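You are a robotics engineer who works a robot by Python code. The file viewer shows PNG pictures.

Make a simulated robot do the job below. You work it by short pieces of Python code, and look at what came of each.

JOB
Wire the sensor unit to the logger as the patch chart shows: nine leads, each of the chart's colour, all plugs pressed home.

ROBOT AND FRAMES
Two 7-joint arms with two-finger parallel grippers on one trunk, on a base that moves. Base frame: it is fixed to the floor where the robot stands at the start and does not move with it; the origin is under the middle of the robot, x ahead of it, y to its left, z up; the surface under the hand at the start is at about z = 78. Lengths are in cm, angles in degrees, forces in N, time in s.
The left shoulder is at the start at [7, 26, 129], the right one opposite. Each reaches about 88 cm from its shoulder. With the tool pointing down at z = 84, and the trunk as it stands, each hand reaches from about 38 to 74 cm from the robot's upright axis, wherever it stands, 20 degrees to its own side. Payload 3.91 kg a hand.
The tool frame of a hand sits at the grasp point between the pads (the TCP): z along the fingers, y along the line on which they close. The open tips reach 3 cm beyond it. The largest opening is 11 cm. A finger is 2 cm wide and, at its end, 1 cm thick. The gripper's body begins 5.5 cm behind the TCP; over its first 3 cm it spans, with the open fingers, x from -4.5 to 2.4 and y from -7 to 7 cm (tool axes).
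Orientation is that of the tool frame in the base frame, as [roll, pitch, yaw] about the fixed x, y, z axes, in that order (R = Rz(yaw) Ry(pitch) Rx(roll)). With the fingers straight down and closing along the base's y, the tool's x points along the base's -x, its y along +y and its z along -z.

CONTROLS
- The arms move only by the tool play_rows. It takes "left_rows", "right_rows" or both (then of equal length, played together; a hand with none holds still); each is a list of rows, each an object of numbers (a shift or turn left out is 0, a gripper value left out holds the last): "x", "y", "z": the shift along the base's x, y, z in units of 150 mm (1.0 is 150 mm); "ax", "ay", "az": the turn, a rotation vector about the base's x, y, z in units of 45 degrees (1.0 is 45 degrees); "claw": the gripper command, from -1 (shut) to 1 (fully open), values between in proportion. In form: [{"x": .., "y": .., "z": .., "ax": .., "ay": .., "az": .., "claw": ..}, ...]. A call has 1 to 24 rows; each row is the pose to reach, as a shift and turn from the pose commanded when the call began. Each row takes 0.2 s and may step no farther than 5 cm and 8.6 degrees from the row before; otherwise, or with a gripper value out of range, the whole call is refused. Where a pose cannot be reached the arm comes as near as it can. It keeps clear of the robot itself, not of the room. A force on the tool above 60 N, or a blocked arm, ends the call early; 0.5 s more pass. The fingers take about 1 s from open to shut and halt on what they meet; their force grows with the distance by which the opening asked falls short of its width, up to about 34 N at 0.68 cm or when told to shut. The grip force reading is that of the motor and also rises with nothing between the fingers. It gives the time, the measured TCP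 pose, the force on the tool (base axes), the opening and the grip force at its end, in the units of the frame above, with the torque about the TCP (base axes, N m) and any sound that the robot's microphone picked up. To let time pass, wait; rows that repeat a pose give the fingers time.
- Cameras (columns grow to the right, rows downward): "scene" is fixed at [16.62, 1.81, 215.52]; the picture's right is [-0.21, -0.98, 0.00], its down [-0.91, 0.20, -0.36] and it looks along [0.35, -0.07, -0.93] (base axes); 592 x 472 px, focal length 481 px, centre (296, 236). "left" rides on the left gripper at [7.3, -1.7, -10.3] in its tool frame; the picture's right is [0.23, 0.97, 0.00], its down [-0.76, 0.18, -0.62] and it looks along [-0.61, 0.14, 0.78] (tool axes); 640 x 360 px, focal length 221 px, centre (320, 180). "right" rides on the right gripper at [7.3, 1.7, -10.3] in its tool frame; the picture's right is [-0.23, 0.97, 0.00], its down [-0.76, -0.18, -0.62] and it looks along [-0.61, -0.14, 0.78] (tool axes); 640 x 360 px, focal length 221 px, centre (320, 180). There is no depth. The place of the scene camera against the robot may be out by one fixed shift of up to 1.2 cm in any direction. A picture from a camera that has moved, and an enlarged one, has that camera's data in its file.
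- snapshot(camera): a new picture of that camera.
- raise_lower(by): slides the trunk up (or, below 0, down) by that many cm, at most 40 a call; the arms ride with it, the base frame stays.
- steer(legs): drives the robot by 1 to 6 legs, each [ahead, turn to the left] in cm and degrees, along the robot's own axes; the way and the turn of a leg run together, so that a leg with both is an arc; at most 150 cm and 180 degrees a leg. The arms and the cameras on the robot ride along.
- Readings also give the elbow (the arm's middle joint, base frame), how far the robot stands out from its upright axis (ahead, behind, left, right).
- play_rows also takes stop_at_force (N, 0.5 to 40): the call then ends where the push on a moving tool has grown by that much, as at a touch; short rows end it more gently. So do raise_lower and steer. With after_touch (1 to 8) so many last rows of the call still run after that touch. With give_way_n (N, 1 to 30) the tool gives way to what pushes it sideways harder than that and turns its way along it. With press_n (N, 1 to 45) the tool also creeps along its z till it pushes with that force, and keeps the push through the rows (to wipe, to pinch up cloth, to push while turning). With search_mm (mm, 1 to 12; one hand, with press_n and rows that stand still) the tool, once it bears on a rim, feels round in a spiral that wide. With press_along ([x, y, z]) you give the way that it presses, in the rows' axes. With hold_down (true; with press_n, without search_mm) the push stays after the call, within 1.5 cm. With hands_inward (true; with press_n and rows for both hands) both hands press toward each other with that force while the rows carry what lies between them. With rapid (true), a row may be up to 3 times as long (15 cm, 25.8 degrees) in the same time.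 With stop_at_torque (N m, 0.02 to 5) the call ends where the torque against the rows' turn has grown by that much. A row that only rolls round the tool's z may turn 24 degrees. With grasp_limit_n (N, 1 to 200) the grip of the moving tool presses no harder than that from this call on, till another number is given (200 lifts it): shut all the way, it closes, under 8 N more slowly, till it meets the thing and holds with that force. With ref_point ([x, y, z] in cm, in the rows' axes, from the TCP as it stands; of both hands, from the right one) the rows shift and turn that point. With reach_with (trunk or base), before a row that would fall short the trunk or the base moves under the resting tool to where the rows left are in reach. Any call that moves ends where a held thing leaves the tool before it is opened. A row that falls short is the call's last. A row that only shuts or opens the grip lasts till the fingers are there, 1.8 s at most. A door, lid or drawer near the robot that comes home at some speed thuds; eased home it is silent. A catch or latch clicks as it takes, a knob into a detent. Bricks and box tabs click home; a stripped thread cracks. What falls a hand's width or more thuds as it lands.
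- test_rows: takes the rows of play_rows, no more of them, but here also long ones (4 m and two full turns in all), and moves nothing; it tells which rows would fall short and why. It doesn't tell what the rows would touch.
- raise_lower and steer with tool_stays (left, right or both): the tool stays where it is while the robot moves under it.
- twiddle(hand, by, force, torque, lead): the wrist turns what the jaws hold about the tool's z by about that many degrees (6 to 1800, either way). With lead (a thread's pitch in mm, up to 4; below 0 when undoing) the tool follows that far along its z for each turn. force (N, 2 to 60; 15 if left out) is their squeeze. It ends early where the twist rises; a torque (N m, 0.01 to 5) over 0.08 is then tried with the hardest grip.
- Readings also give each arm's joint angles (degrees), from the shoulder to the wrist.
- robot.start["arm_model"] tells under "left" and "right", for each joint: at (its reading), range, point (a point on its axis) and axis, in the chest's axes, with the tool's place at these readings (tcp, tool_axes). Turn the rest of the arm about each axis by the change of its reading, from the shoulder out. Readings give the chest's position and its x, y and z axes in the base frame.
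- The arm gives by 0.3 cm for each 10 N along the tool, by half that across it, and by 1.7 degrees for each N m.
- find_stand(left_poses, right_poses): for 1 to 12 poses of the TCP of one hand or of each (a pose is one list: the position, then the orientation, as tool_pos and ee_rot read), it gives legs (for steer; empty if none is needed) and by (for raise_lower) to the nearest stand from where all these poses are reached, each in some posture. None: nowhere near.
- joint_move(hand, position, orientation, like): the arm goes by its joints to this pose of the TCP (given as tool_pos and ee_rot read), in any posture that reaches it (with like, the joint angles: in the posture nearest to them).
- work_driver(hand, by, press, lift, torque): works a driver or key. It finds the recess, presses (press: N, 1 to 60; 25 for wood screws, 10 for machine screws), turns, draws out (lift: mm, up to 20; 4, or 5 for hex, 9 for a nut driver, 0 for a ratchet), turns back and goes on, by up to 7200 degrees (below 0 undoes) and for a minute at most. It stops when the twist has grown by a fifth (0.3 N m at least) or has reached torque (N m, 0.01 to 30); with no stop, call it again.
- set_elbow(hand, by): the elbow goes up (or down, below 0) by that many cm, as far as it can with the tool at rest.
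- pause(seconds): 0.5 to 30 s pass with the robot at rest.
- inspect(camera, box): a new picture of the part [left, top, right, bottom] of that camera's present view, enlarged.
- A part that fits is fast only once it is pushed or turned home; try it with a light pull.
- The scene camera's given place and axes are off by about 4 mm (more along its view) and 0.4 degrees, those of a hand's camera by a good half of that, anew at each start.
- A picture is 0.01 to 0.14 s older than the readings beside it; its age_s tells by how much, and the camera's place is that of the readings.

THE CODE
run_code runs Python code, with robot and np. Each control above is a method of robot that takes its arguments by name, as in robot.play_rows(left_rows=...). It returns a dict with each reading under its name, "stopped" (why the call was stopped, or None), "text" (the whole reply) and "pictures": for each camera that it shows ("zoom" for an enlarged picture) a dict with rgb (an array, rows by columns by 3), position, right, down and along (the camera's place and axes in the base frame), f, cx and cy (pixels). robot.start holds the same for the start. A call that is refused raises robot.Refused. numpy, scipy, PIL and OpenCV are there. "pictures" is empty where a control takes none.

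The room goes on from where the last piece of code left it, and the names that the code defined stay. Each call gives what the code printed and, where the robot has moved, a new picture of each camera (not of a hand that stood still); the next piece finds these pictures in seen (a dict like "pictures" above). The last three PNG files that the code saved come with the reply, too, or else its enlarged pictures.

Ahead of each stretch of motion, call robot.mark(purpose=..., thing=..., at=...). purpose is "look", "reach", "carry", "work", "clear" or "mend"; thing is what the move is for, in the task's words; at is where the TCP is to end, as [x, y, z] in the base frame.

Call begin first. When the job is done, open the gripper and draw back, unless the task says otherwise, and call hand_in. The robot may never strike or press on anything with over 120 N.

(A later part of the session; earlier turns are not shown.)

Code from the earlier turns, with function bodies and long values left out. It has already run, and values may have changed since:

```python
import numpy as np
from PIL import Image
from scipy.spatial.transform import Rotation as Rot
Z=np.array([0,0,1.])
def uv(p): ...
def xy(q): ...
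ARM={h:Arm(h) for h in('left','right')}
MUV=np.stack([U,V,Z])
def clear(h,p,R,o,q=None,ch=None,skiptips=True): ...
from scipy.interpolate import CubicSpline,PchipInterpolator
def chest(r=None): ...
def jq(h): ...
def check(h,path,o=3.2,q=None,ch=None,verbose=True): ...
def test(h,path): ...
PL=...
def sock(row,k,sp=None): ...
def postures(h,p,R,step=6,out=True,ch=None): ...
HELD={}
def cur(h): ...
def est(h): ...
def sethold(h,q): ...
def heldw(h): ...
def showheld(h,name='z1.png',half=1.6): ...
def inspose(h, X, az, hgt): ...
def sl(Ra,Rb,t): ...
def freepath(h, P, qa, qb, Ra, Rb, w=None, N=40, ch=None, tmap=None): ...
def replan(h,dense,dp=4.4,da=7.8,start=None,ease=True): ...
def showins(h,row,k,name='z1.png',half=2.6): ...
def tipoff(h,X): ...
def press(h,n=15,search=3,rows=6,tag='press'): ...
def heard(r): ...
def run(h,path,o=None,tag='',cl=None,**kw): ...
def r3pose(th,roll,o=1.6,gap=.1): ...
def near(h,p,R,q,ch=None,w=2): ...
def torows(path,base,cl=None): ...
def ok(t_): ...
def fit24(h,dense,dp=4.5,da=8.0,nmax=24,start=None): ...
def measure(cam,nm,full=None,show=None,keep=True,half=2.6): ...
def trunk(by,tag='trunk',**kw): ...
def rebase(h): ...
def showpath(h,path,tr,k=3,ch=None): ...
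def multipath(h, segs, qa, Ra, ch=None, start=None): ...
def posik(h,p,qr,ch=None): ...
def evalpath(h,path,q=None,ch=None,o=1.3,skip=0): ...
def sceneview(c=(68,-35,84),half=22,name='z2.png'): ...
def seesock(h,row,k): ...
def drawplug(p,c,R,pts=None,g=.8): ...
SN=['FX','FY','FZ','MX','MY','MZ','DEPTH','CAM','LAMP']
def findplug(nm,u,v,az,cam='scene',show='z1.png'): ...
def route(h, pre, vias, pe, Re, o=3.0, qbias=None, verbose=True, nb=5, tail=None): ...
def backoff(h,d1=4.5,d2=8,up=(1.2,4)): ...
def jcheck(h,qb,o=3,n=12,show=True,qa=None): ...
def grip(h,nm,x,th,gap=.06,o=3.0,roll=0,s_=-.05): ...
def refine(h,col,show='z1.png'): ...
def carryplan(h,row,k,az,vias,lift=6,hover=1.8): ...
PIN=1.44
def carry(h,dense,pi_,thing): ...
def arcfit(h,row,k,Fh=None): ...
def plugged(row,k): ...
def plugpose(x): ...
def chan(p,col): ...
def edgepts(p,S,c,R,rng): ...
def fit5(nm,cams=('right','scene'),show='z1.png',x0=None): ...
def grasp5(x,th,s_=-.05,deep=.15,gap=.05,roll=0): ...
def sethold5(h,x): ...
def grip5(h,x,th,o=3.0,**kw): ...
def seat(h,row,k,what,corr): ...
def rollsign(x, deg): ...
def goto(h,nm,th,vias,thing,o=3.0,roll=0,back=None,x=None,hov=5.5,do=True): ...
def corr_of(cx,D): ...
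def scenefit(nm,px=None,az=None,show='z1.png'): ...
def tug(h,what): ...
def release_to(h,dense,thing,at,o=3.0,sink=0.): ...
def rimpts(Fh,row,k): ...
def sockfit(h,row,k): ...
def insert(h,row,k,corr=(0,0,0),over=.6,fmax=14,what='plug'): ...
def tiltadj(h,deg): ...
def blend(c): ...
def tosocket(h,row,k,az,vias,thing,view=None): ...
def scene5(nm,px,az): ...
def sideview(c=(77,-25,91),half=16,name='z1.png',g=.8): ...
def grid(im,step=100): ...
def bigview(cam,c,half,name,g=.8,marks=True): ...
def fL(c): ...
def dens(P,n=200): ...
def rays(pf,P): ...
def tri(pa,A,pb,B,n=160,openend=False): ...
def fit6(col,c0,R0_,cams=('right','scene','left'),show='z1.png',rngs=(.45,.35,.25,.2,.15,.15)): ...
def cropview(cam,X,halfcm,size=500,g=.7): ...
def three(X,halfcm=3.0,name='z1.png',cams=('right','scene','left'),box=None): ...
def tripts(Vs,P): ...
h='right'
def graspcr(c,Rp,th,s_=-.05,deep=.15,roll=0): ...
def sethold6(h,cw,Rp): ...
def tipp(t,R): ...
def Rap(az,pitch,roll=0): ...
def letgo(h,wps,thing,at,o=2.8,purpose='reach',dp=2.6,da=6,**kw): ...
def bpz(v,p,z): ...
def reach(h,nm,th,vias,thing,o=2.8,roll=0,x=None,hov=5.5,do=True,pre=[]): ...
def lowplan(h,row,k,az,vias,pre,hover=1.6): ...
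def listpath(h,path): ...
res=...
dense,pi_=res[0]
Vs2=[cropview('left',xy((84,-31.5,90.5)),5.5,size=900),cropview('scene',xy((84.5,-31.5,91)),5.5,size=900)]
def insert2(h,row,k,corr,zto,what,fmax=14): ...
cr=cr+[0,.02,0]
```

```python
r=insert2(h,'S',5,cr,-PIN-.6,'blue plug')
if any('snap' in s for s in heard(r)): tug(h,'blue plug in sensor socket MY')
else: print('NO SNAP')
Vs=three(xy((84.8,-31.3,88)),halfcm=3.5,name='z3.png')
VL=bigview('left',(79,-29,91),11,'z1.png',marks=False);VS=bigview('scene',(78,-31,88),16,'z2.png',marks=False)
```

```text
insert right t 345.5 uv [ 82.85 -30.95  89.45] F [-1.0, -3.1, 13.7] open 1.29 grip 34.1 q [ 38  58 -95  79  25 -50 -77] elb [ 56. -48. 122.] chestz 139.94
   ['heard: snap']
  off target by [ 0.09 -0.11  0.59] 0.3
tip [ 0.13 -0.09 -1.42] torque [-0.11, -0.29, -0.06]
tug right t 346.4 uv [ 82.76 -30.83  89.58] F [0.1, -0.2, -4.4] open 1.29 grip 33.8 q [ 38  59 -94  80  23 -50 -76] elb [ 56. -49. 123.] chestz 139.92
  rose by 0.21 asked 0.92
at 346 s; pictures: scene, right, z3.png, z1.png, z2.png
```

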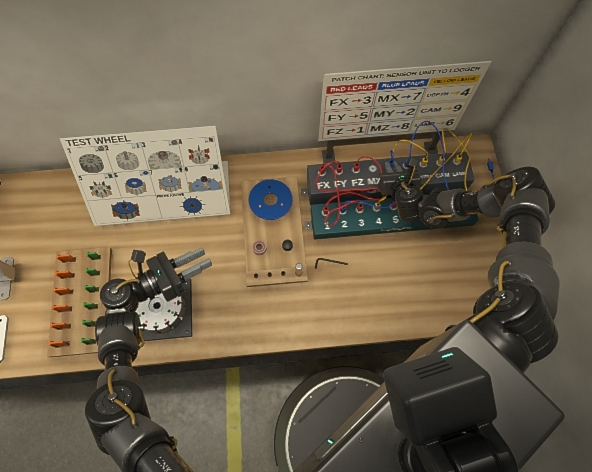

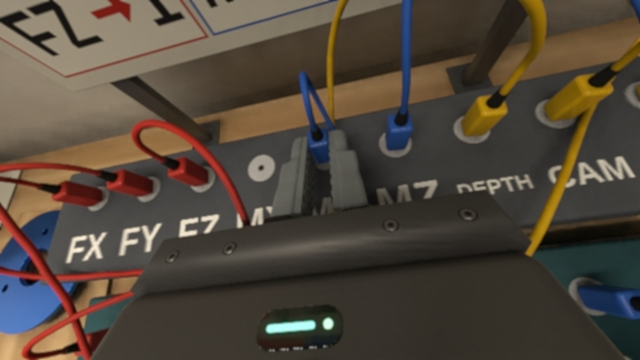

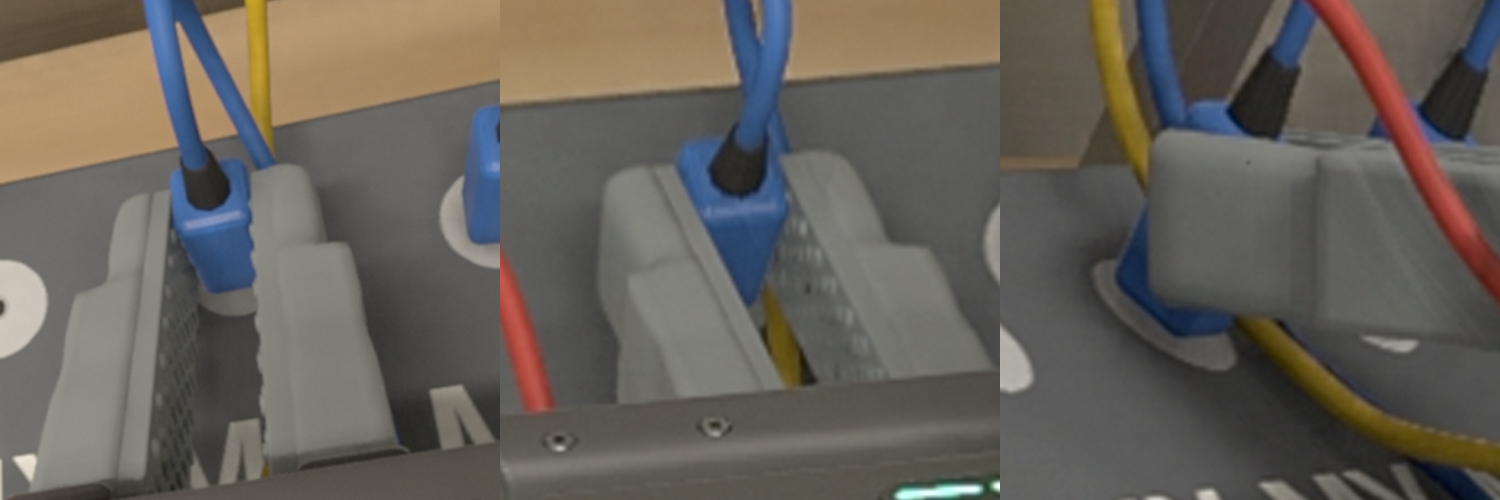

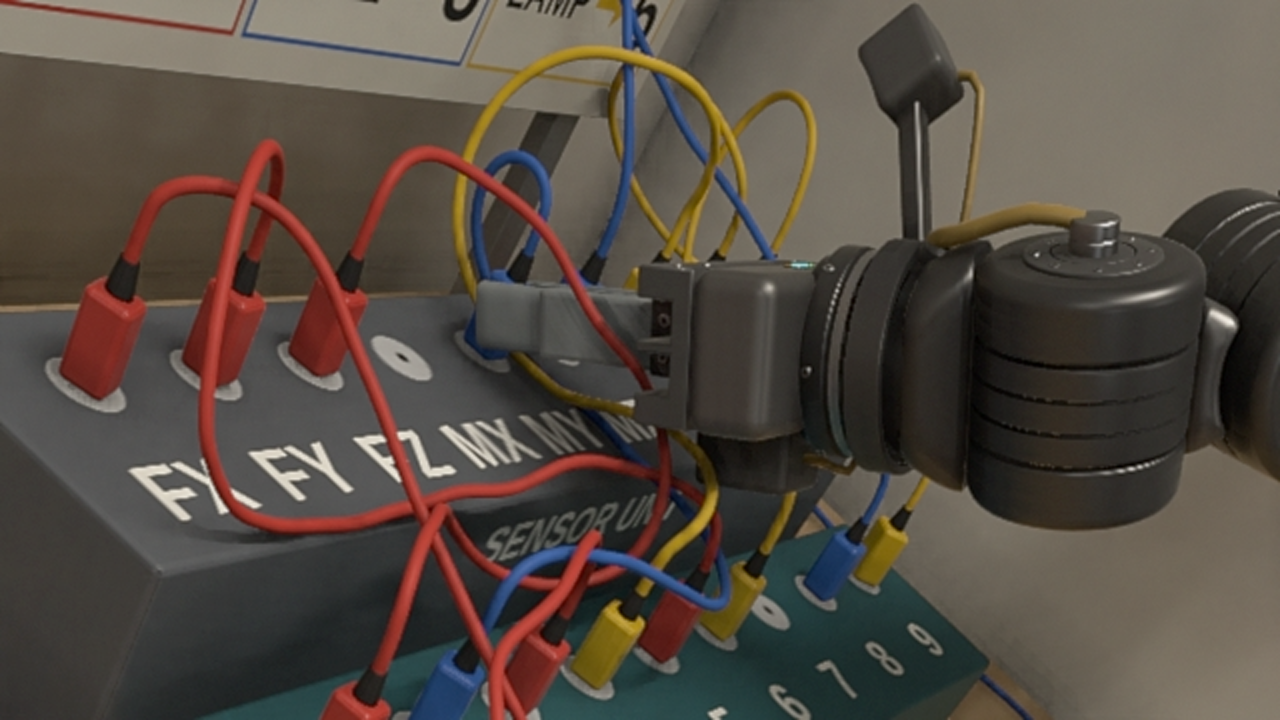

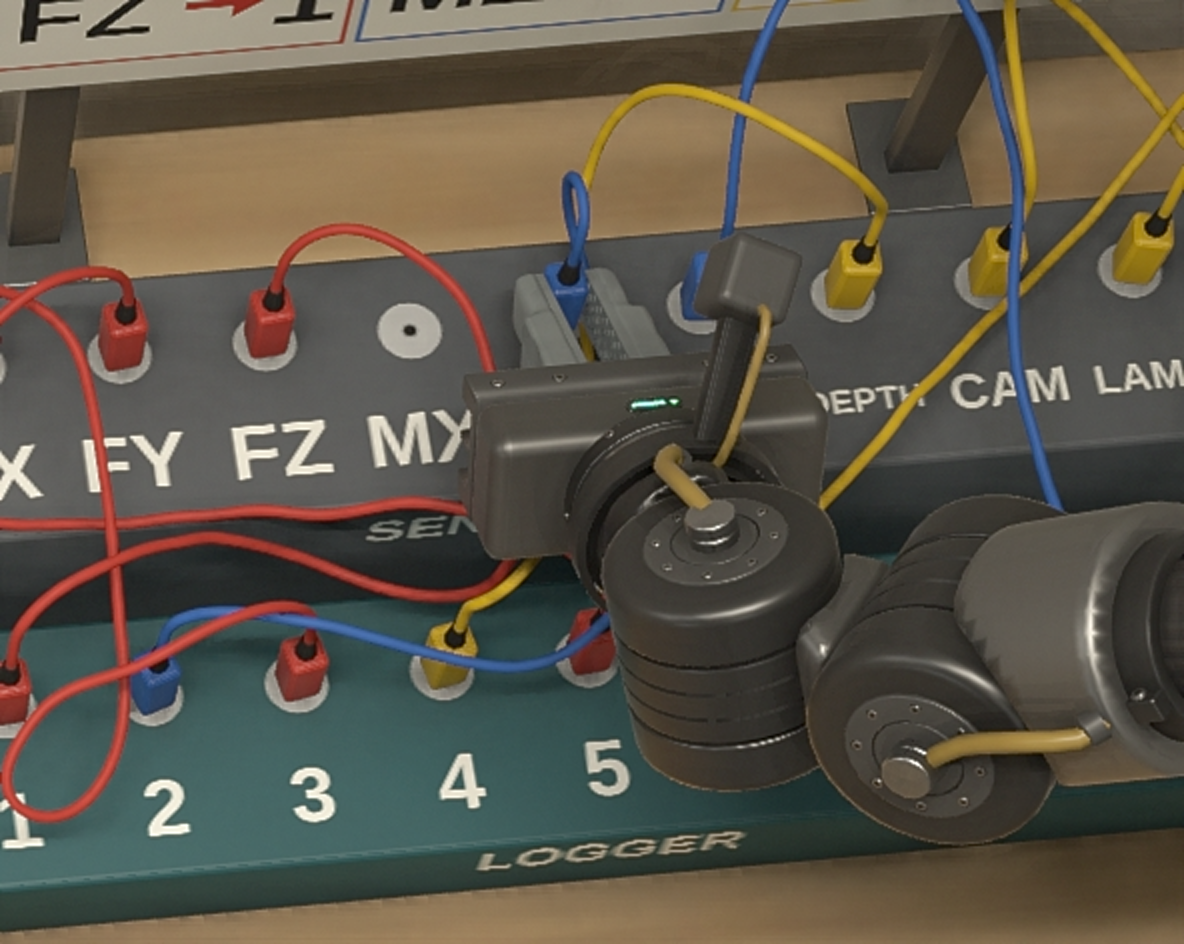

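```python
pe,Re=est(h);zb=-Re[:,2];pg,Rg=grasp5(np.r_[PL['B3f'],0,0][:5],30)
r=letgo(h,[(pe+zb*3+Z*.6,Re),(pe+zb*6+Z*2.5,Re),(pe+zb*7.5+Z*6,Re)],'last blue lead, for MX and socket 7',pg,o=2.6,dp=2.2);plugged('S',5)
VL=bigview('left',(78,-30,93),13,'z1.png',marks=False);VS=bigview('scene',(78,-42,88),26,'z2.png',marks=False)
```

```text
rows 6 clear 2.4 pS6 @0 ikerr 0.01 margins [104  76  49  35  47  50  81] qend [ 42  71 -98 109  36 -65 -91] elbow end [ 56. -54. 128.] min v -54.0 min z 124.0
test: every row is in reach
letgo right t 348.6 uv [ 76.43 -30.82  99.6 ] F [0.3, -0.3, 0.0] open 2.6 grip 0.0 q [ 41  72 -96 109  33 -64 -90] elb [ 56. -55. 128.] chestz 139.91
at 349 s; pictures: scene, right, z1.png, z2.png
```

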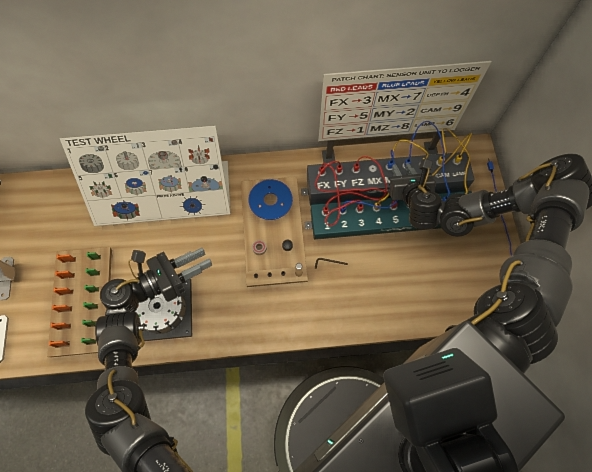

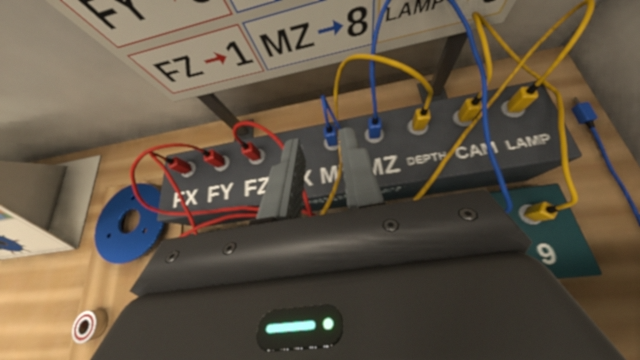

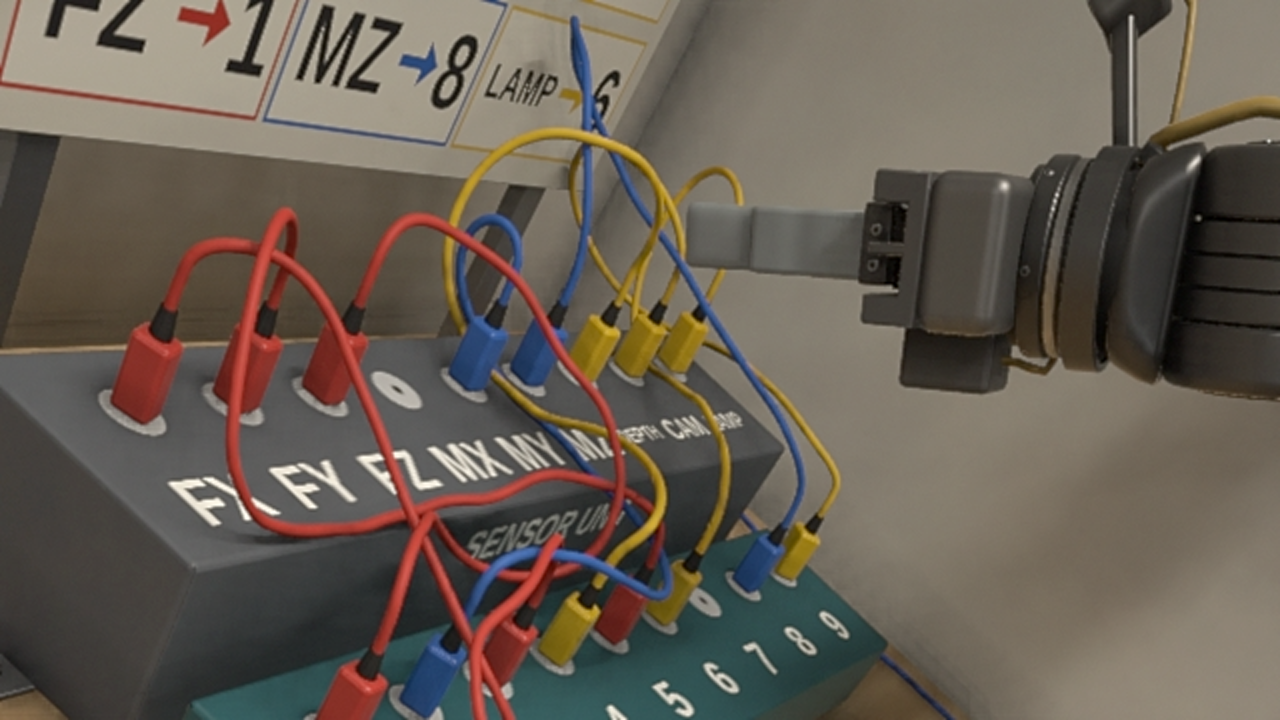

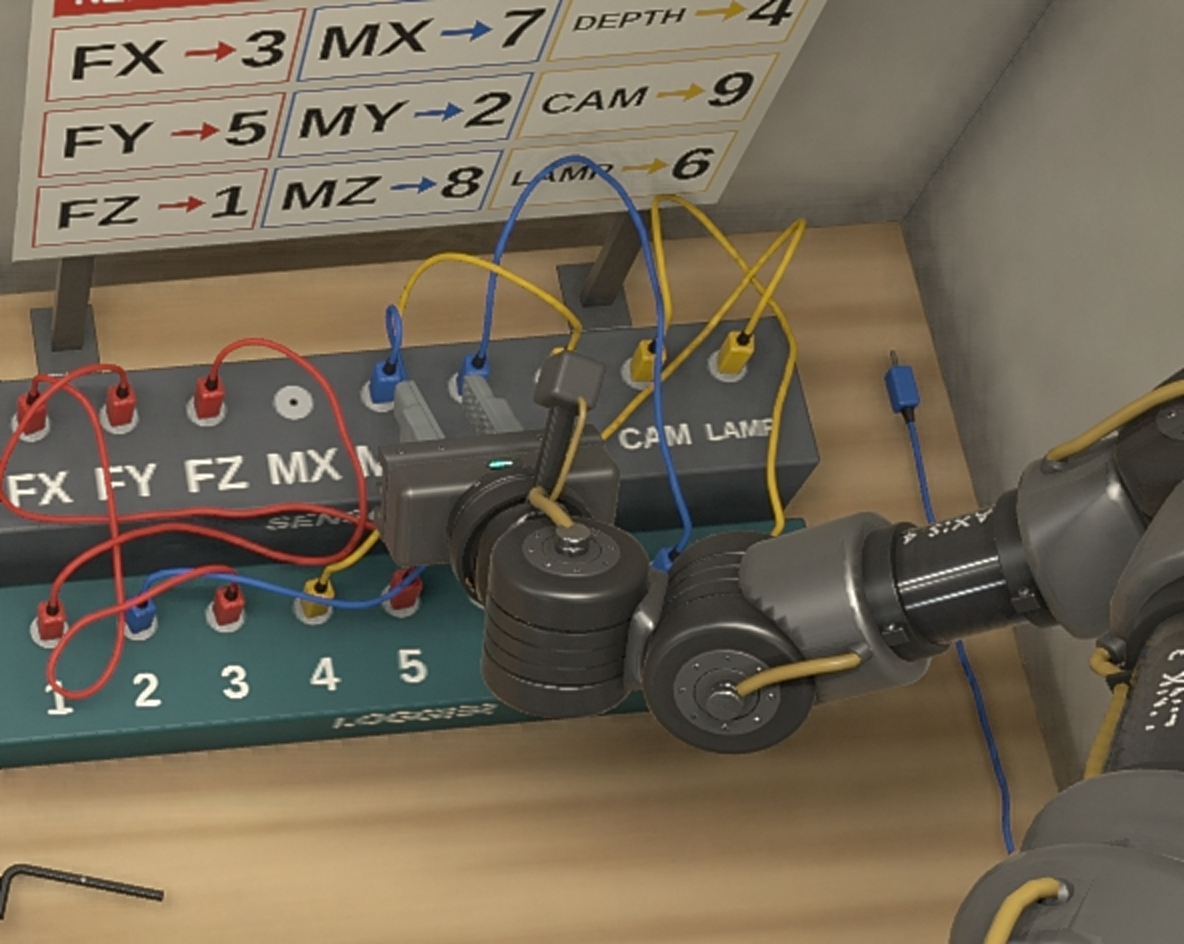

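```python
x=scenefit('B3f');xB=fit5('B3f',x0=[x[0],x[1],x[2],0,0]);print(xB);xB[3]=xB[4]=0
c0,Rc0=chest()
def armpts(h,q,ch): return (ARM[h].fk(q)[2]@ch[1].T+ch[0])@MUV.T
for dz in(0,-6,-10,-14):
  ch=(c0+Z*dz,Rc0)
  for th in(26,30,34):
    for roll in(0,5):
        pg,Rg=grasp5(xB,th,roll=roll);ps=postures(h,pg,Rg,8,out=False,ch=ch)
        print(dz,th,roll,(Rg[:,2]@MUV.T).round(2),'depth %.2f'%((plugpose(xB)[0]-pg)@Rg[:,2]),[(np.round(q[0]).astype(int).tolist(),np.round(q[1]).tolist(),round(q[2]),'%.1f %s'%clear(h,pg,Rg,2.8,q[0],ch)) for q in ps[:2]])
```

```text
plug scene [ 86.8  -65.57  -0.87] med res 0.017
B3f u v az pitch roll [ 86.83 -65.42  -0.65   0.     3.48] z 0.69 scene off [-0.05 -0.13] res [np.float64(0.012), np.float64(0.012)] [40, 48]
[ 86.83 -65.42  -0.65   0.     3.48]
0 26 0 [ 0.44 -0.   -0.9 ] depth 2.89 []
0 26 5 [ 0.44  0.07 -0.9 ] depth 3.00 []
0 30 0 [ 0.5  -0.01 -0.87] depth 2.94 []
0 30 5 [ 0.5   0.07 -0.86] depth 3.08 []
0 34 0 [ 0.56 -0.01 -0.83] depth 3.02 []
0 34 5 [ 0.56  0.07 -0.83] depth 3.17 []
-6 26 0 [ 0.44 -0.   -0.9 ] depth 2.89 []
-6 26 5 [ 0.44  0.07 -0.9 ] depth 3.00 []
-6 30 0 [ 0.5  -0.01 -0.87] depth 2.94 []
-6 30 5 [ 0.5   0.07 -0.86] depth 3.08 []
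-6 34 0 [ 0.56 -0.01 -0.83] depth 3.02 [([27, 43, 93, 22, 0, -46, -60], [53.0, -48.0, 111.0], 20, '2.5 wall'), ([24, 63, -81, 22, -2, 21, 116], [53.0, -53.0, 116.0], 20, '2.5 wall')]
-6 34 5 [ 0.56  0.07 -0.83] depth 3.17 []
-10 26 0 [ 0.44 -0.   -0.9 ] depth 2.89 [([44, 70, -115, 31, -1, 25, 132], [56.0, -54.0, 118.0], 29, '2.5 wall'), ([27, 43, 77, 31, -2, -59, -44], [54.0, -47.0, 107.0], 29, '2.5 wall')]
-10 26 5 [ 0.44  0.07 -0.9 ] depth 3.00 [([36, 67, -105, 21, 1, 35, 132], [55.0, -53.0, 115.0], 19, '0.8 wall'), ([30, 48, 83, 21, 3, -58, -52], [55.0, -49.0, 110.0], 19, '0.8 wall')]
-10 30 0 [ 0.5  -0.01 -0.87] depth 2.94 [([28, 40, 83, 37, 0, -59, -52], [53.0, -45.0, 106.0], 35, '2.5 wall'), ([37, 73, -100, 37, -3, 19, 124], [55.0, -55.0, 118.0], 35, '2.5 wall')]
-10 30 5 [ 0.5   0.07 -0.86] depth 3.08 [([28, 43, 87, 31, -1, -60, -52], [54.0, -47.0, 108.0], 29, '0.8 wall'), ([31, 71, -92, 31, -2, 26, 124], [54.0, -55.0, 117.0], 29, '0.8 wall')]
-10 34 0 [ 0.56 -0.01 -0.83] depth 3.02 [([32, 74, -95, 41, 1, 13, 124], [54.0, -56.0, 118.0], 39, '2.5 wall'), ([29, 37, 90, 41, 2, -59, -60], [53.0, -44.0, 105.0], 39, '2.5 wall')]
-10 34 5 [ 0.56  0.07 -0.83] depth 3.17 [([30, 40, 94, 36, 1, -60, -60], [54.0, -46.0, 107.0], 34, '0.9 wall'), ([25, 73, -86, 36, 2, 21, 124], [53.0, -56.0, 117.0], 34, '0.9 wall')]
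-14 26 0 [ 0.44 -0.   -0.9 ] depth 2.89 [([27, 40, 76, 44, -1, -69, -44], [53.0, -45.0, 102.0], 42, '2.5 wall'), ([29, 40, 77, 44, 6, -69, -52], [54.0, -45.0, 103.0], 42, '2.5 wall')]
-14 26 5 [ 0.44  0.07 -0.9 ] depth 3.00 [([28, 43, 80, 39, -3, -70, -44], [54.0, -47.0, 104.0], 37, '0.8 wall'), ([31, 43, 81, 38, 5, -70, -52], [55.0, -46.0, 104.0], 36, '0.8 wall')]
-14 30 0 [ 0.5  -0.01 -0.87] depth 2.94 [([29, 37, 81, 48, 2, -68, -52], [54.0, -44.0, 101.0], 46, '2.5 wall'), ([27, 38, 80, 48, -5, -68, -44], [53.0, -45.0, 101.0], 46, '2.5 wall')]
-14 30 5 [ 0.5   0.07 -0.86] depth 3.08 [([30, 40, 85, 44, 1, -70, -52], [54.0, -45.0, 103.0], 42, '0.8 wall'), ([40, 79, -99, 44, -4, 22, 124], [54.0, -58.0, 118.0], 42, '0.8 wall')]
-14 34 0 [ 0.56 -0.01 -0.83] depth 3.02 [([26, 81, -79, 51, -7, 10, 116], [53.0, -59.0, 118.0], 49, '2.5 wall'), ([33, 35, 88, 51, 11, -66, -68], [55.0, -42.0, 102.0], 49, '2.5 wall')]
-14 34 5 [ 0.56  0.07 -0.83] depth 3.17 [([31, 80, -90, 48, 0, 17, 124], [53.0, -59.0, 118.0], 46, '0.9 wall'), ([32, 38, 90, 47, 3, -69, -60], [54.0, -44.0, 102.0], 45, '0.9 wall')]
at 349 s; pictures: z1.png
```

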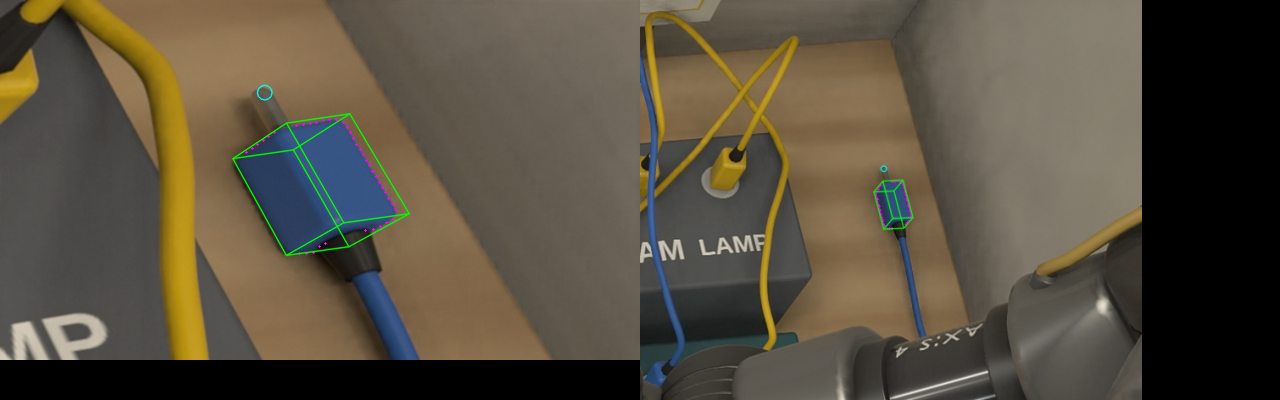

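```python
ch10=(c0-Z*10,Rc0)
pgF,RgF=grasp5(xB,27,roll=-3);print('depth',(plugpose(xB)[0]-pgF)@RgF[:,2])
def showp(tag,p,R,ch,n=4,o=2.8): print(tag,[(np.round(q[0]).astype(int).tolist(),np.round(q[1]).astype(int).tolist(),round(q[2]),'%.1f %s'%clear(h,p,R,o,q[0],ch)) for q in postures(h,p,R,8,out=False,ch=ch)[:n]])
showp('B3f',pgF,RgF,ch10);showp('B3f hover',pgF+Z*5.5,RgF,ch10)
H0=HELD[h];cw,Rp=plugpose(xB);HELD[h]=(RgF.T@(cw-pgF),RgF.T@Rp)
a_=HELD[h][1][:,0];up_=np.cross(a_,[0,1,0]);up_*=np.sign(up_@HELD[h][1][:,2]);HELD[h]=(HELD[h][0],np.stack([a_,np.cross(up_,a_),up_],1))
for ch,nm in((ch10,'low'),((c0,Rc0),'high')):
    for az in(-20,-10,0,10): showp('%s L7 az%d'%(nm,az),*inspose(h,sock('L',7),az,0),ch,3,1.3)
    for az in(178,-165,-150): showp('%s B3n %d'%(nm,az),*grasp5([42,-63.5,az,0,0],30,roll=0),ch,3)
    for az in(-10,5,20): showp('%s S4 az%d'%(nm,az),*inspose(h,sock('S',4),az,0),ch,2,1.3)
HELD[h]=H0
```

```text
depth 2.962966287565329
B3f [([26, 40, 75, 37, -1, -59, -44], [53, -46, 106], 35, '3.0 wall'), ([28, 40, 78, 37, 5, -59, -52], [54, -45, 106], 35, '3.0 wall'), ([23, 41, 73, 37, -8, -59, -36], [52, -47, 106], 35, '3.0 wall'), ([44, 72, -108, 37, -8, 18, 124], [56, -54, 119], 35, '3.0 wall')]
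B3f hover [([38, 81, -81, 48, -24, 11, 108], [54, -58, 123], 46, '3.0 wall'), ([33, 37, 76, 49, 21, -69, -68], [55, -43, 107], 46, '3.0 wall'), ([20, 40, 71, 49, -21, -69, -20], [51, -47, 105], 46, '3.0 wall'), ([18, 42, 69, 48, -27, -67, -12], [51, -48, 105], 46, '3.0 wall')]
low L7 az-20 [([62, 62, -123, 106, -55, -89, 20], [60, -48, 119], 24, '0.5 logger'), ([65, 62, -128, 106, -44, -88, 12], [60, -48, 120], 19, '0.5 logger'), ([59, 61, -118, 104, -65, -89, 28], [60, -47, 118], 19, '0.5 logger')]
low L7 az-10 [([-25, 42, -12, 107, 48, -45, -140], [34, -57, 103], 32, '0.5 logger'), ([-21, 52, -28, 106, 58, -49, -132], [39, -59, 106], 26, '0.5 logger'), ([-25, 31, 2, 107, 38, -41, -148], [30, -54, 99], 24, '0.5 logger')]
low L7 az0 [([-29, 55, -20, 106, 44, -39, -124], [38, -61, 109], 37, '0.5 logger'), ([-32, 44, -4, 107, 33, -36, -132], [33, -60, 105], 34, '0.5 logger'), ([-31, 33, 9, 107, 21, -34, -140], [29, -56, 101], 32, '0.5 logger')]
low L7 az10 [([-33, 62, -22, 104, 40, -30, -116], [40, -63, 113], 33, '0.5 logger'), ([-32, 28, 22, 105, 0, -24, -140], [26, -56, 101], 32, '0.5 logger'), ([-15, 72, -54, 103, 53, -34, -108], [47, -61, 116], 31, '0.5 logger')]
low B3n 178 [([52, 42, 131, 84, 72, 4, -4], [59, -42, 112], 12, '3.0 table'), ([63, 49, 140, 88, 54, 13, -12], [61, -44, 117], 7, '3.0 table')]
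low B3n -165 [([55, 36, 129, 93, 63, -1, -20], [60, -38, 111], 18, '3.0 table'), ([66, 44, 140, 95, 44, 6, -28], [62, -40, 117], 7, '3.0 table')]
low B3n -150 [([48, 25, 120, 97, 69, -13, -28], [57, -33, 106], 15, '3.0 table'), ([61, 34, 134, 100, 49, -5, -36], [61, -35, 113], 13, '3.0 table'), ([71, 43, 144, 102, 30, 0, -44], [63, -39, 119], 3, '3.0 table')]
low S4 az-10 [([32, 55, -73, 93, 42, -72, -108], [55, -47, 110], 42, '0.5 sensor'), ([36, 57, -79, 94, 37, -73, -100], [56, -47, 111], 42, '0.5 sensor')]
low S4 az5 [([42, 64, -90, 97, 30, -57, -92], [57, -51, 116], 47, '0.5 sensor'), ([30, 63, -73, 97, 30, -56, -100], [55, -51, 113], 47, '0.5 sensor')]
low S4 az20 [([26, 68, -70, 95, 23, -36, -100], [54, -54, 115], 49, '0.5 sensor'), ([10, 64, -45, 96, 17, -35, -108], [51, -55, 112], 48, '0.5 sensor')]
high L7 az-20 [([-14, 28, -14, 84, 51, -35, -140], [33, -48, 106], 32, '0.5 logger'), ([-12, 35, -26, 83, 56, -41, -132], [36, -50, 108], 28, '0.5 logger'), ([31, 55, -113, 83, 57, -75, -76], [54, -49, 119], 27, '0.5 logger')]
high L7 az-10 [([-18, 35, -17, 86, 43, -31, -132], [34, -53, 109], 40, '0.5 logger'), ([-15, 41, -30, 85, 49, -36, -124], [37, -54, 111], 35, '0.5 logger'), ([-19, 27, -5, 86, 37, -27, -140], [31, -50, 107], 32, '0.5 logger')]
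high L7 az0 [([-21, 42, -22, 85, 39, -25, -124], [36, -56, 112], 45, '0.5 logger'), ([-23, 35, -9, 86, 31, -21, -132], [32, -54, 110], 40, '0.5 logger'), ([-17, 49, -36, 84, 46, -29, -116], [39, -57, 114], 38, '0.5 logger')]
high L7 az10 [([-21, 50, -30, 83, 38, -17, -116], [38, -58, 115], 45, '0.5 logger'), ([-25, 44, -16, 84, 29, -14, -124], [35, -58, 113], 41, '0.5 logger'), ([-26, 37, -3, 85, 20, -11, -132], [32, -56, 111], 40, '0.5 logger')]
high B3n 178 [([5, 75, -85, 70, -36, 21, -60], [49, -60, 127], 48, '3.0 table'), ([-12, 73, -58, 68, -47, 17, -68], [47, -61, 126], 37, '3.0 table'), ([23, 75, -112, 72, -24, 24, -52], [51, -58, 128], 35, '3.0 table')]
high B3n -165 [([20, 75, -103, 76, -35, 11, -68], [51, -58, 128], 44, '3.0 table'), ([-3, 74, -68, 74, -47, 7, -76], [49, -60, 127], 37, '3.0 table'), ([-20, 70, -40, 72, -58, 0, -84], [46, -61, 125], 26, '3.0 table')]
high B3n -150 [([0, 74, -72, 80, -47, -4, -84], [49, -60, 127], 37, '3.0 table'), ([28, 74, -111, 82, -36, 1, -76], [52, -57, 128], 36, '3.0 table'), ([-20, 70, -39, 78, -58, -11, -92], [45, -61, 125], 26, '3.0 table')]
high S4 az-10 [([36, 48, -88, 75, 32, -64, -84], [56, -43, 118], 51, '0.5 sensor'), ([41, 49, -95, 75, 27, -66, -76], [57, -43, 119], 49, '0.5 sensor')]
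high S4 az5 [([12, 45, -48, 77, 32, -38, -116], [49, -47, 113], 52, '0.5 sensor'), ([18, 49, -60, 77, 33, -41, -108], [51, -48, 115], 51, '0.5 sensor')]
high S4 az20 [([14, 54, -57, 76, 25, -24, -108], [51, -50, 117], 59, '0.5 sensor'), ([8, 50, -42, 77, 20, -21, -116], [48, -50, 114], 56, '0.5 sensor')]
at 349 s; pictures: none, as the robot has not moved
```

```python
cB8=tri(VL,[(783,525),(800,480),(790,435),(750,375),(690,280),(630,170),(595,85),(577,20),(585,100),(588,200),(580,265),(567,303)],VS,[(680,545),(688,520),(672,475),(660,410),(658,330),(648,240),(615,180),(570,157),(525,190),(497,255),(487,320),(482,360)])
cY6=tri(VL,[(700,550),(722,505),(724,450),(705,400),(655,368)],VS,[(540,540),(560,490),(605,437),(660,380),(700,335)],openend='b')
pgF,RgF=grasp5(xB,27,roll=-3);W2=pgF+Z*15.5
A=ARM[h];q0=jq(h);ps=[q for q in postures(h,W2,RgF,4,out=False) if q[0][6]>60];print([(np.round(q[0]).astype(int).tolist(),round(q[2])) for q in ps[:8]])
p0,R0_=cur(h);print(uv(p0),uv(W2))
def tryjoint(qb,vias,tmap):
    d,Q=freepath(h,[p0]+[xy(v) for v in vias]+[W2],q0,qb,R0_,RgF,N=70,tmap=tmap);path,kw=fit24(h,d);tr=check(h,path,2.8);return d,path,kw
qb=[q for q in ps if abs(q[0][6]-116)<3][0][0];print(qb)
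d,path,kw=tryjoint(qb,[(70,-36,107),(66.5,-46,109),(70,-57,106),(79,-63.5,100.5)],([0,.62,1],[0,.88,1]));print(kw);listpath(h,path);t_=test(h,path)
```

```text
len 41.9 err 0.05 max 0.20
[[73.6, -46.3, 86.9], [74.1, -46.3, 88.7], [75.4, -45.7, 90.1], [77.1, -45.1, 90.9], [79.1, -45.1, 91.3], [81.0, -45.3, 91.6], [82.9, -45.5, 92.1], [84.8, -45.7, 92.6], [86.7, -45.9, 93.1], [88.6, -45.8, 93.8], [90.4, -45.4, 94.6], [91.7, -44.5, 95.7], [92.4, -43.1, 96.9], [92.8, -41.5, 98.1], [92.1, -39.7, 98.6], [91.0, -38.1, 98.5], [89.7, -37.0, 98.1], [88.3, -36.3, 97.1], [87.0, -35.9, 95.8], [85.9, -35.8, 94.2], [85.2, -35.9, 92.5], [84.9, -36.0, 90.7]]
len 17.8 err 0.02 max 0.87
[[74.4, -38.8, 85.6], [74.4, -38.2, 87.5], [75.1, -38.3, 89.1], [76.5, -39.2, 89.9], [77.9, -40.6, 90.0], [79.2, -42.0, 89.9], [80.5, -43.4, 89.5], [81.7, -44.7, 89.0], [82.9, -45.9, 88.4], [83.9, -46.9, 87.7]]
[([46, 81, -94, 49, -21, 12, 112], 47), ([38, 81, -81, 48, -24, 11, 108], 46), ([30, 80, -69, 48, -27, 10, 104], 46), ([23, 79, -58, 47, -30, 8, 100], 45), ([18, 78, -48, 46, -33, 7, 96], 44), ([14, 77, -40, 45, -36, 5, 92], 43), ([11, 76, -32, 44, -39, 3, 88], 42), ([9, 75, -25, 43, -41, 1, 84], 41)]
[ 76.44 -30.92  99.64] [ 85.39 -65.26  96.88]
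[  55.2    80.74 -107.54   49.65  -17.68   12.88  116.  ]
rows 24 clear 0.3 wall @16 ikerr 0.01 margins [101  34  52  17  49  52  62] qend [ 42  81 -87  49 -23  11 110] elbow end [ 54. -58. 133.] min v -65.0 min z 129.0
{'rapid': True}
[ 78.3 -31.1  98.9] z [ 0.8  0.  -0.5] x [ 0.5 -0.1  0.8] cam [ 71. -34. 113.] [ 40  74 -95 112  35 -63 -86] 9.7 pS5
[ 77.  -31.5 100.4] z [ 0.8  0.1 -0.6] x [ 0.6 -0.2  0.8] cam [ 70. -36. 114.] [ 39  78 -94 116  32 -59 -76] 8.3 wall
[ 75.7 -32.1 101.9] z [ 0.8  0.2 -0.6] x [ 0.6 -0.4  0.7] cam [ 69. -39. 115.] [ 38  82 -93 120  29 -55 -66] 6.6 wall
[ 74.6 -32.9 103.2] z [ 0.8  0.2 -0.6] x [ 0.6 -0.5  0.6] cam [ 68. -41. 116.] [ 38  87 -93 123  27 -51 -55] 5.2 wall
[ 73.5 -33.8 104.2] z [ 0.8  0.2 -0.6] x [ 0.6 -0.6  0.5] cam [ 67. -43. 116.] [ 38  91 -93 125  25 -47 -44] 4.0 wall
[ 72.4 -34.9 105. ] z [ 0.7  0.3 -0.6] x [ 0.6 -0.7  0.4] cam [ 66. -46. 116.] [ 37  94 -93 126  22 -42 -33] 3.0 wall
[ 71.5 -36.1 105.5] z [ 0.7  0.3 -0.6] x [ 0.6 -0.8  0.3] cam [ 65. -48. 115.] [ 37  98 -94 127  20 -37 -22] 2.2 wall
[ 70.5 -37.6 105.9] z [ 0.7  0.3 -0.7] x [ 0.5 -0.8  0.1] cam [ 64. -50. 115.] [ 37 101 -94 127  19 -32 -12] 1.6 wall
[ 69.5 -39.4 106.3] z [ 0.7  0.3 -0.7] x [ 0.5 -0.9 -0. ] cam [ 63. -52. 114.] [ 36 105 -94 127  17 -28  -1] 1.1 wall
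[ 68.8 -41.2 106.6] z [ 0.6  0.3 -0.7] x [ 0.4 -0.9 -0.1] cam [ 62. -54. 114.] [ 36 107 -95 126  16 -23   9] 0.7 wall
[ 68.3 -43.1 106.8] z [ 0.6  0.3 -0.7] x [ 0.3 -0.9 -0.2] cam [ 61. -56. 114.] [ 35 110 -95 124  14 -18  19] 0.5 wall
[ 68.2 -44.8 106.8] z [ 0.6  0.4 -0.7] x [ 0.1 -0.9 -0.3] cam [ 60. -57. 113.] [ 35 111 -95 122  13 -13  29] 0.4 wall
[ 68.4 -46.4 106.7] z [ 0.6  0.4 -0.8] x [ 0.  -0.9 -0.4] cam [ 59. -58. 113.] [ 35 112 -95 120  11  -9  39] 0.4 wall
[ 68.7 -48.1 106.3] z [ 0.5  0.4 -0.8] x [-0.1 -0.9 -0.5] cam [ 59. -59. 112.] [ 35 113 -95 116  10  -5  49] 0.4 wall
[ 69.1 -49.7 105.9] z [ 0.5  0.4 -0.8] x [-0.3 -0.8 -0.5] cam [ 58. -60. 112.] [ 36 113 -95 113   8  -1  59] 0.3 wall
[ 69.5 -51.3 105.4] z [ 0.5  0.4 -0.8] x [-0.4 -0.7 -0.6] cam [ 58. -61. 112.] [ 36 112 -95 109   6   3  68] 0.3 wall
[ 70.  -52.8 104.8] z [ 0.5  0.4 -0.8] x [-0.5 -0.6 -0.6] cam [ 58. -62. 112.] [ 36 112 -95 105   4   7  77] 0.3 wall
[ 70.4 -54.2 104.3] z [ 0.4  0.4 -0.8] x [-0.6 -0.5 -0.6] cam [ 58. -62. 111.] [ 37 111 -95 102   2  11  86] 0.3 wall
[ 70.9 -55.4 103.7] z [ 0.4  0.4 -0.8] x [-0.7 -0.4 -0.5] cam [ 58. -62. 112.] [ 38 110 -95  98  -1  14  95] 0.4 wall
[ 73.3 -58.7 101.9] z [ 0.4  0.3 -0.9] x [-0.8 -0.3 -0.5] cam [ 60. -63. 111.] [ 38 106 -95  89  -4  16 102] 0.8 wall
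[ 77.2 -61.5  99.6] z [ 0.4  0.2 -0.9] x [-0.9 -0.2 -0.4] cam [ 64. -64. 109.] [ 38 100 -93  79  -9  16 107] 1.8 wall
[ 81.4 -63.7  97.1] z [ 0.4  0.1 -0.9] x [-0.9 -0.1 -0.4] cam [ 68. -64. 106.] [ 39  92 -90  66 -16  15 110] 2.0 wall
[ 85.2 -65.   95.1] z [ 0.4 -0.  -0.9] x [-0.9 -0.  -0.4] cam [ 72. -63. 104.] [ 41  84 -88  54 -21  13 110] 2.9 wall
[ 86.8 -65.4  94.2] z [ 0.5 -0.1 -0.9] x [-0.9 -0.  -0.5] cam [ 73. -63. 103.] [ 42  81 -87  49 -23  11 110] 3.0 wall
test: every row is in reach
at 349 s; pictures: scene
```

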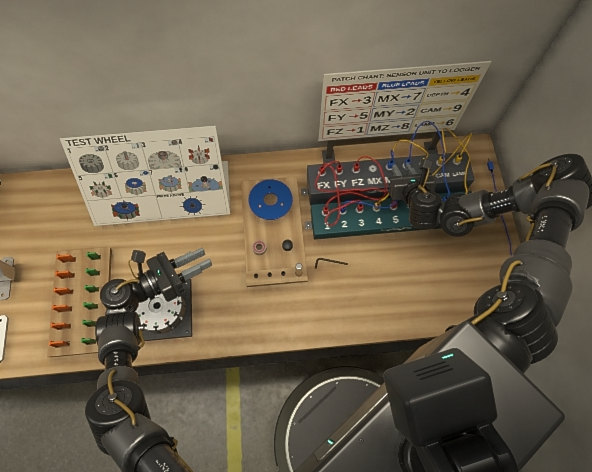

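```python
def rollpath(T,S,azs,pits,rolls,Rend=None,N=80,R0=None):
    fp=PchipInterpolator(S,np.array(T,float));fa=PchipInterpolator(S,azs);fq=PchipInterpolator(S,pits);fr=PchipInterpolator(S,rolls);out=[]
    e0=Rot.from_matrix((cur(h)[1] if R0 is None else R0)@Rap(azs[0],pits[0],rolls[0]).T).as_rotvec();e1=Rot.from_matrix(Rend@Rap(azs[-1],pits[-1],rolls[-1]).T).as_rotvec()
    print('end errors',np.degrees(np.linalg.norm(e0)).round(1),np.degrees(np.linalg.norm(e1)).round(1))
    for t in np.linspace(0,1,N+1)[1:]:
        R=Rot.from_rotvec(e0*(1-t)+e1*t).as_matrix()@Rap(fa(t),fq(t),fr(t));out.append((xy(fp(t))-R[:,2]*3,R))
    return out
def apr(R):
    z=R[:,2]@MUV.T;az=np.degrees(np.arctan2(z[1],z[0]));pt=np.degrees(np.arcsin(-z[2]));M=Rap(az,pt).T@R;return az,pt,np.degrees(np.arctan2(M[1,0],M[0,0]))
print(apr(RgF),apr(R0_));aF=apr(RgF);tF=uv(W2+RgF[:,2]*3);t0=uv(p0+R0_[:,2]*3)
res={}
for azm in(-10,-25,-40):
  for pm in(50,60):
    d=rollpath([t0,(77,-37,99),(76.5,-48,99),(79,-59,98),tF],[0,.25,.55,.8,1],[0,azm*.5,azm,azm*.8,aF[0]],[31,42,pm,60,aF[1]],[0,55,120,aF[2]%360-18,aF[2]%360],RgF)
    path,kw=fit24(h,d);print(azm,pm,kw,end=' ');check(h,path,2.8);res[azm,pm]=d
```

```text
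(np.float64(-6.512484208785864), np.float64(62.84629658065511), np.float64(173.41503385163534)) (np.float64(0.42806595906871386), np.float64(32.01079334075303), np.float64(0.0055355204170885))
end errors 1.1 0.0
-10 50 {} rows 24 clear 2.9 wall @19 ikerr 0.01 margins [95 50 52 29 52 49 62] qend [ 34  80 -76  48 -26  10 106] elbow end [ 54. -58. 133.] min v -62.0 min z 129.0
end errors 1.1 0.0
-10 60 {} rows 24 clear 2.9 wall @19 ikerr 0.01 margins [97 50 52 29 46 49 62] qend [ 35  81 -78  48 -25  11 107] elbow end [ 54. -58. 133.] min v -62.0 min z 129.0
end errors 1.1 0.0
-25 50 {'rapid': True} rows 24 clear 3.0 wall @23 ikerr 0.01 margins [77 52 53 30 32 46 53] qend [ 21  79 -54  46 -32   8  99] elbow end [ 53. -58. 132.] min v -61.0 min z 129.0
end errors 1.1 0.0
-25 60 {'rapid': True} rows 24 clear 3.0 wall @23 ikerr 0.02 margins [76 52 52 30 24 45 53] qend [ 21  79 -54  46 -32   8  98] elbow end [ 53. -58. 132.] min v -61.0 min z 128.0
end errors 1.1 0.0
-40 50 {'rapid': True} rows 24 clear 1.1 wall @23 ikerr 0.02 margins [66 51 53 31  1 22 87] qend [  9  53  51  39 -48 -49  24] elbow end [ 50. -54. 119.] min v -56.0 min z 108.0
end errors 1.1 0.0
-40 60 {'rapid': True} rows 24 clear 1.6 wall @23 ikerr 0.01 margins [65 41 52 31  1 14 86] qend [ 11  50  56  40 -46 -54  17] elbow end [ 50. -53. 118.] min v -57.0 min z 106.0
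at 349 s; pictures: none, as the robot has not moved
```

```python
azm,pm=-16,52
d=rollpath([t0,(77.5,-37,98.5),(77.5,-48,98.3),(80,-59,97.3),tF],[0,.25,.55,.8,1],[0,azm*.5,azm,azm*.8,aF[0]],[32,42,pm,60,aF[1]],[0,55,120,aF[2]%360-18,aF[2]%360],RgF)
path,kw=fit24(h,d);print(kw);check(h,path,2.8);listpath(h,path);t_=test(h,path)
if ok(t_):
    robot.mark(purpose='reach',thing='last blue lead, far plug',at=pgF.tolist())
    r=run(h,path,o=2.8,tag='reach',**kw)
    xB=fit5('B3f',x0=xB);VS=bigview('scene',(75,-58,90),26,'z2.png',marks=False)
```

```text
end errors 0.4 0.0
{}
rows 24 clear 3.0 wall @23 ikerr 0.01 margins [90 53 52 31 51 48 61] qend [ 29  80 -68  48 -28  10 104] elbow end [ 53. -58. 132.] min v -62.0 min z 129.0
[ 78.8 -31.3  98.1] z [ 0.8 -0.  -0.5] x [ 0.5 -0.1  0.8] cam [ 71. -34. 112.] [ 40  72 -95 110  33 -65 -85] 8.8 pS5
[ 78.5 -31.9  98.2] z [ 0.8 -0.  -0.6] x [ 0.5 -0.2  0.8] cam [ 71. -35. 112.] [ 39  73 -91 111  26 -66 -73] 9.1 pS5
[ 78.3 -32.7  98.3] z [ 0.8 -0.  -0.6] x [ 0.5 -0.3  0.8] cam [ 71. -37. 112.] [ 37  75 -88 112  19 -67 -60] 9.4 pS5
[ 78.  -33.5  98.4] z [ 0.8 -0.  -0.6] x [ 0.5 -0.5  0.7] cam [ 70. -38. 112.] [ 35  76 -84 113  11 -67 -47] 8.9 wall
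[ 77.8 -34.3  98.4] z [ 0.8 -0.1 -0.6] x [ 0.5 -0.6  0.7] cam [ 70. -40. 112.] [ 34  77 -80 113   3 -67 -33] 8.5 wall
[ 77.6 -35.2  98.5] z [ 0.8 -0.1 -0.6] x [ 0.4 -0.7  0.6] cam [ 69. -41. 111.] [ 33  78 -77 113  -5 -66 -20] 8.1 wall
[ 77.5 -36.1  98.5] z [ 0.8 -0.1 -0.7] x [ 0.3 -0.8  0.5] cam [ 69. -42. 111.] [ 32  79 -74 113 -11 -65  -7] 7.7 wall
[ 77.5 -37.1  98.5] z [ 0.7 -0.1 -0.7] x [ 0.3 -0.9  0.4] cam [ 68. -43. 110.] [ 31  80 -72 113 -17 -63   5] 7.4 wall
[ 77.5 -38.1  98.5] z [ 0.7 -0.1 -0.7] x [ 0.2 -0.9  0.3] cam [ 68. -45. 110.] [ 31  81 -70 113 -21 -62  16] 7.2 wall
[ 77.5 -39.1  98.5] z [ 0.7 -0.1 -0.7] x [ 0.1 -1.   0.2] cam [ 67. -46. 109.] [ 30  81 -69 112 -25 -60  27] 6.9 wall
[ 77.5 -40.2  98.5] z [ 0.7 -0.1 -0.7] x [-0.  -1.   0.2] cam [ 66. -46. 108.] [ 30  82 -68 112 -28 -59  37] 6.6 wall
[ 77.5 -41.3  98.5] z [ 0.7 -0.1 -0.7] x [-0.1 -1.   0.1] cam [ 66. -47. 108.] [ 29  83 -67 111 -30 -57  46] 6.3 wall
[ 77.5 -42.5  98.4] z [ 0.7 -0.2 -0.7] x [-0.2 -1.  -0. ] cam [ 65. -48. 107.] [ 29  84 -66 110 -31 -55  55] 6.0 wall
[ 77.5 -43.8  98.4] z [ 0.6 -0.2 -0.7] x [-0.4 -0.9 -0.1] cam [ 64. -48. 107.] [ 28  85 -66 109 -31 -53  63] 5.7 wall
[ 77.5 -45.1  98.4] z [ 0.6 -0.2 -0.8] x [-0.5 -0.9 -0.2] cam [ 64. -49. 106.] [ 28  87 -66 109 -31 -50  71] 5.3 wall
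[ 77.5 -46.7  98.3] z [ 0.6 -0.2 -0.8] x [-0.5 -0.8 -0.3] cam [ 64. -50. 106.] [ 27  88 -66 107 -31 -47  79] 4.9 wall
[ 77.5 -48.4  98.3] z [ 0.6 -0.2 -0.8] x [-0.6 -0.7 -0.3] cam [ 63. -51. 106.] [ 26  90 -67 106 -29 -43  86] 4.5 wall
[ 77.7 -50.6  98.2] z [ 0.6 -0.2 -0.8] x [-0.7 -0.6 -0.4] cam [ 63. -52. 106.] [ 25  92 -68 103 -27 -38  92] 4.1 wall
[ 78.2 -53.2  98. ] z [ 0.5 -0.1 -0.8] x [-0.8 -0.5 -0.4] cam [ 64. -53. 106.] [ 24  94 -69  99 -25 -31  98] 3.8 wall
[ 78.9 -56.1  97.7] z [ 0.5 -0.1 -0.9] x [-0.8 -0.4 -0.4] cam [ 65. -56. 106.] [ 24  94 -70  94 -23 -23 104] 3.6 wall
[ 80.1 -59.2  97.3] z [ 0.5 -0.1 -0.9] x [-0.9 -0.2 -0.5] cam [ 66. -58. 105.] [ 24  94 -71  86 -21 -14 109] 3.6 wall
[ 82.6 -62.4  96.1] z [ 0.5 -0.1 -0.9] x [-0.9 -0.1 -0.5] cam [ 69. -60. 105.] [ 24  90 -71  72 -22  -4 111] 4.3 wall
[ 85.5 -64.6  94.8] z [ 0.5 -0.1 -0.9] x [-0.9 -0.  -0.5] cam [ 72. -62. 103.] [ 27  84 -69  56 -25   6 107] 3.8 wall
[ 86.8 -65.4  94.2] z [ 0.5 -0.1 -0.9] x [-0.9 -0.  -0.5] cam [ 73. -63. 103.] [ 29  80 -68  48 -28  10 104] 3.0 wall
test: every row is in reach
reach right t 353.9 uv [ 85.32 -65.29  97.02] F [-0.4, 0.5, -0.6] open 2.79 grip 0.1 q [ 28  80 -67  48 -28   9 103] elb [ 53. -58. 133.] chestz 139.92
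B3f u v az pitch roll [ 86.75 -65.71  -0.45  -1.09   3.54] z 0.71 scene off [0.03 0.16] res [np.float64(0.009), np.float64(0.012)] [52, 46]
at 354 s; pictures: scene, right, z1.png, z2.png
```

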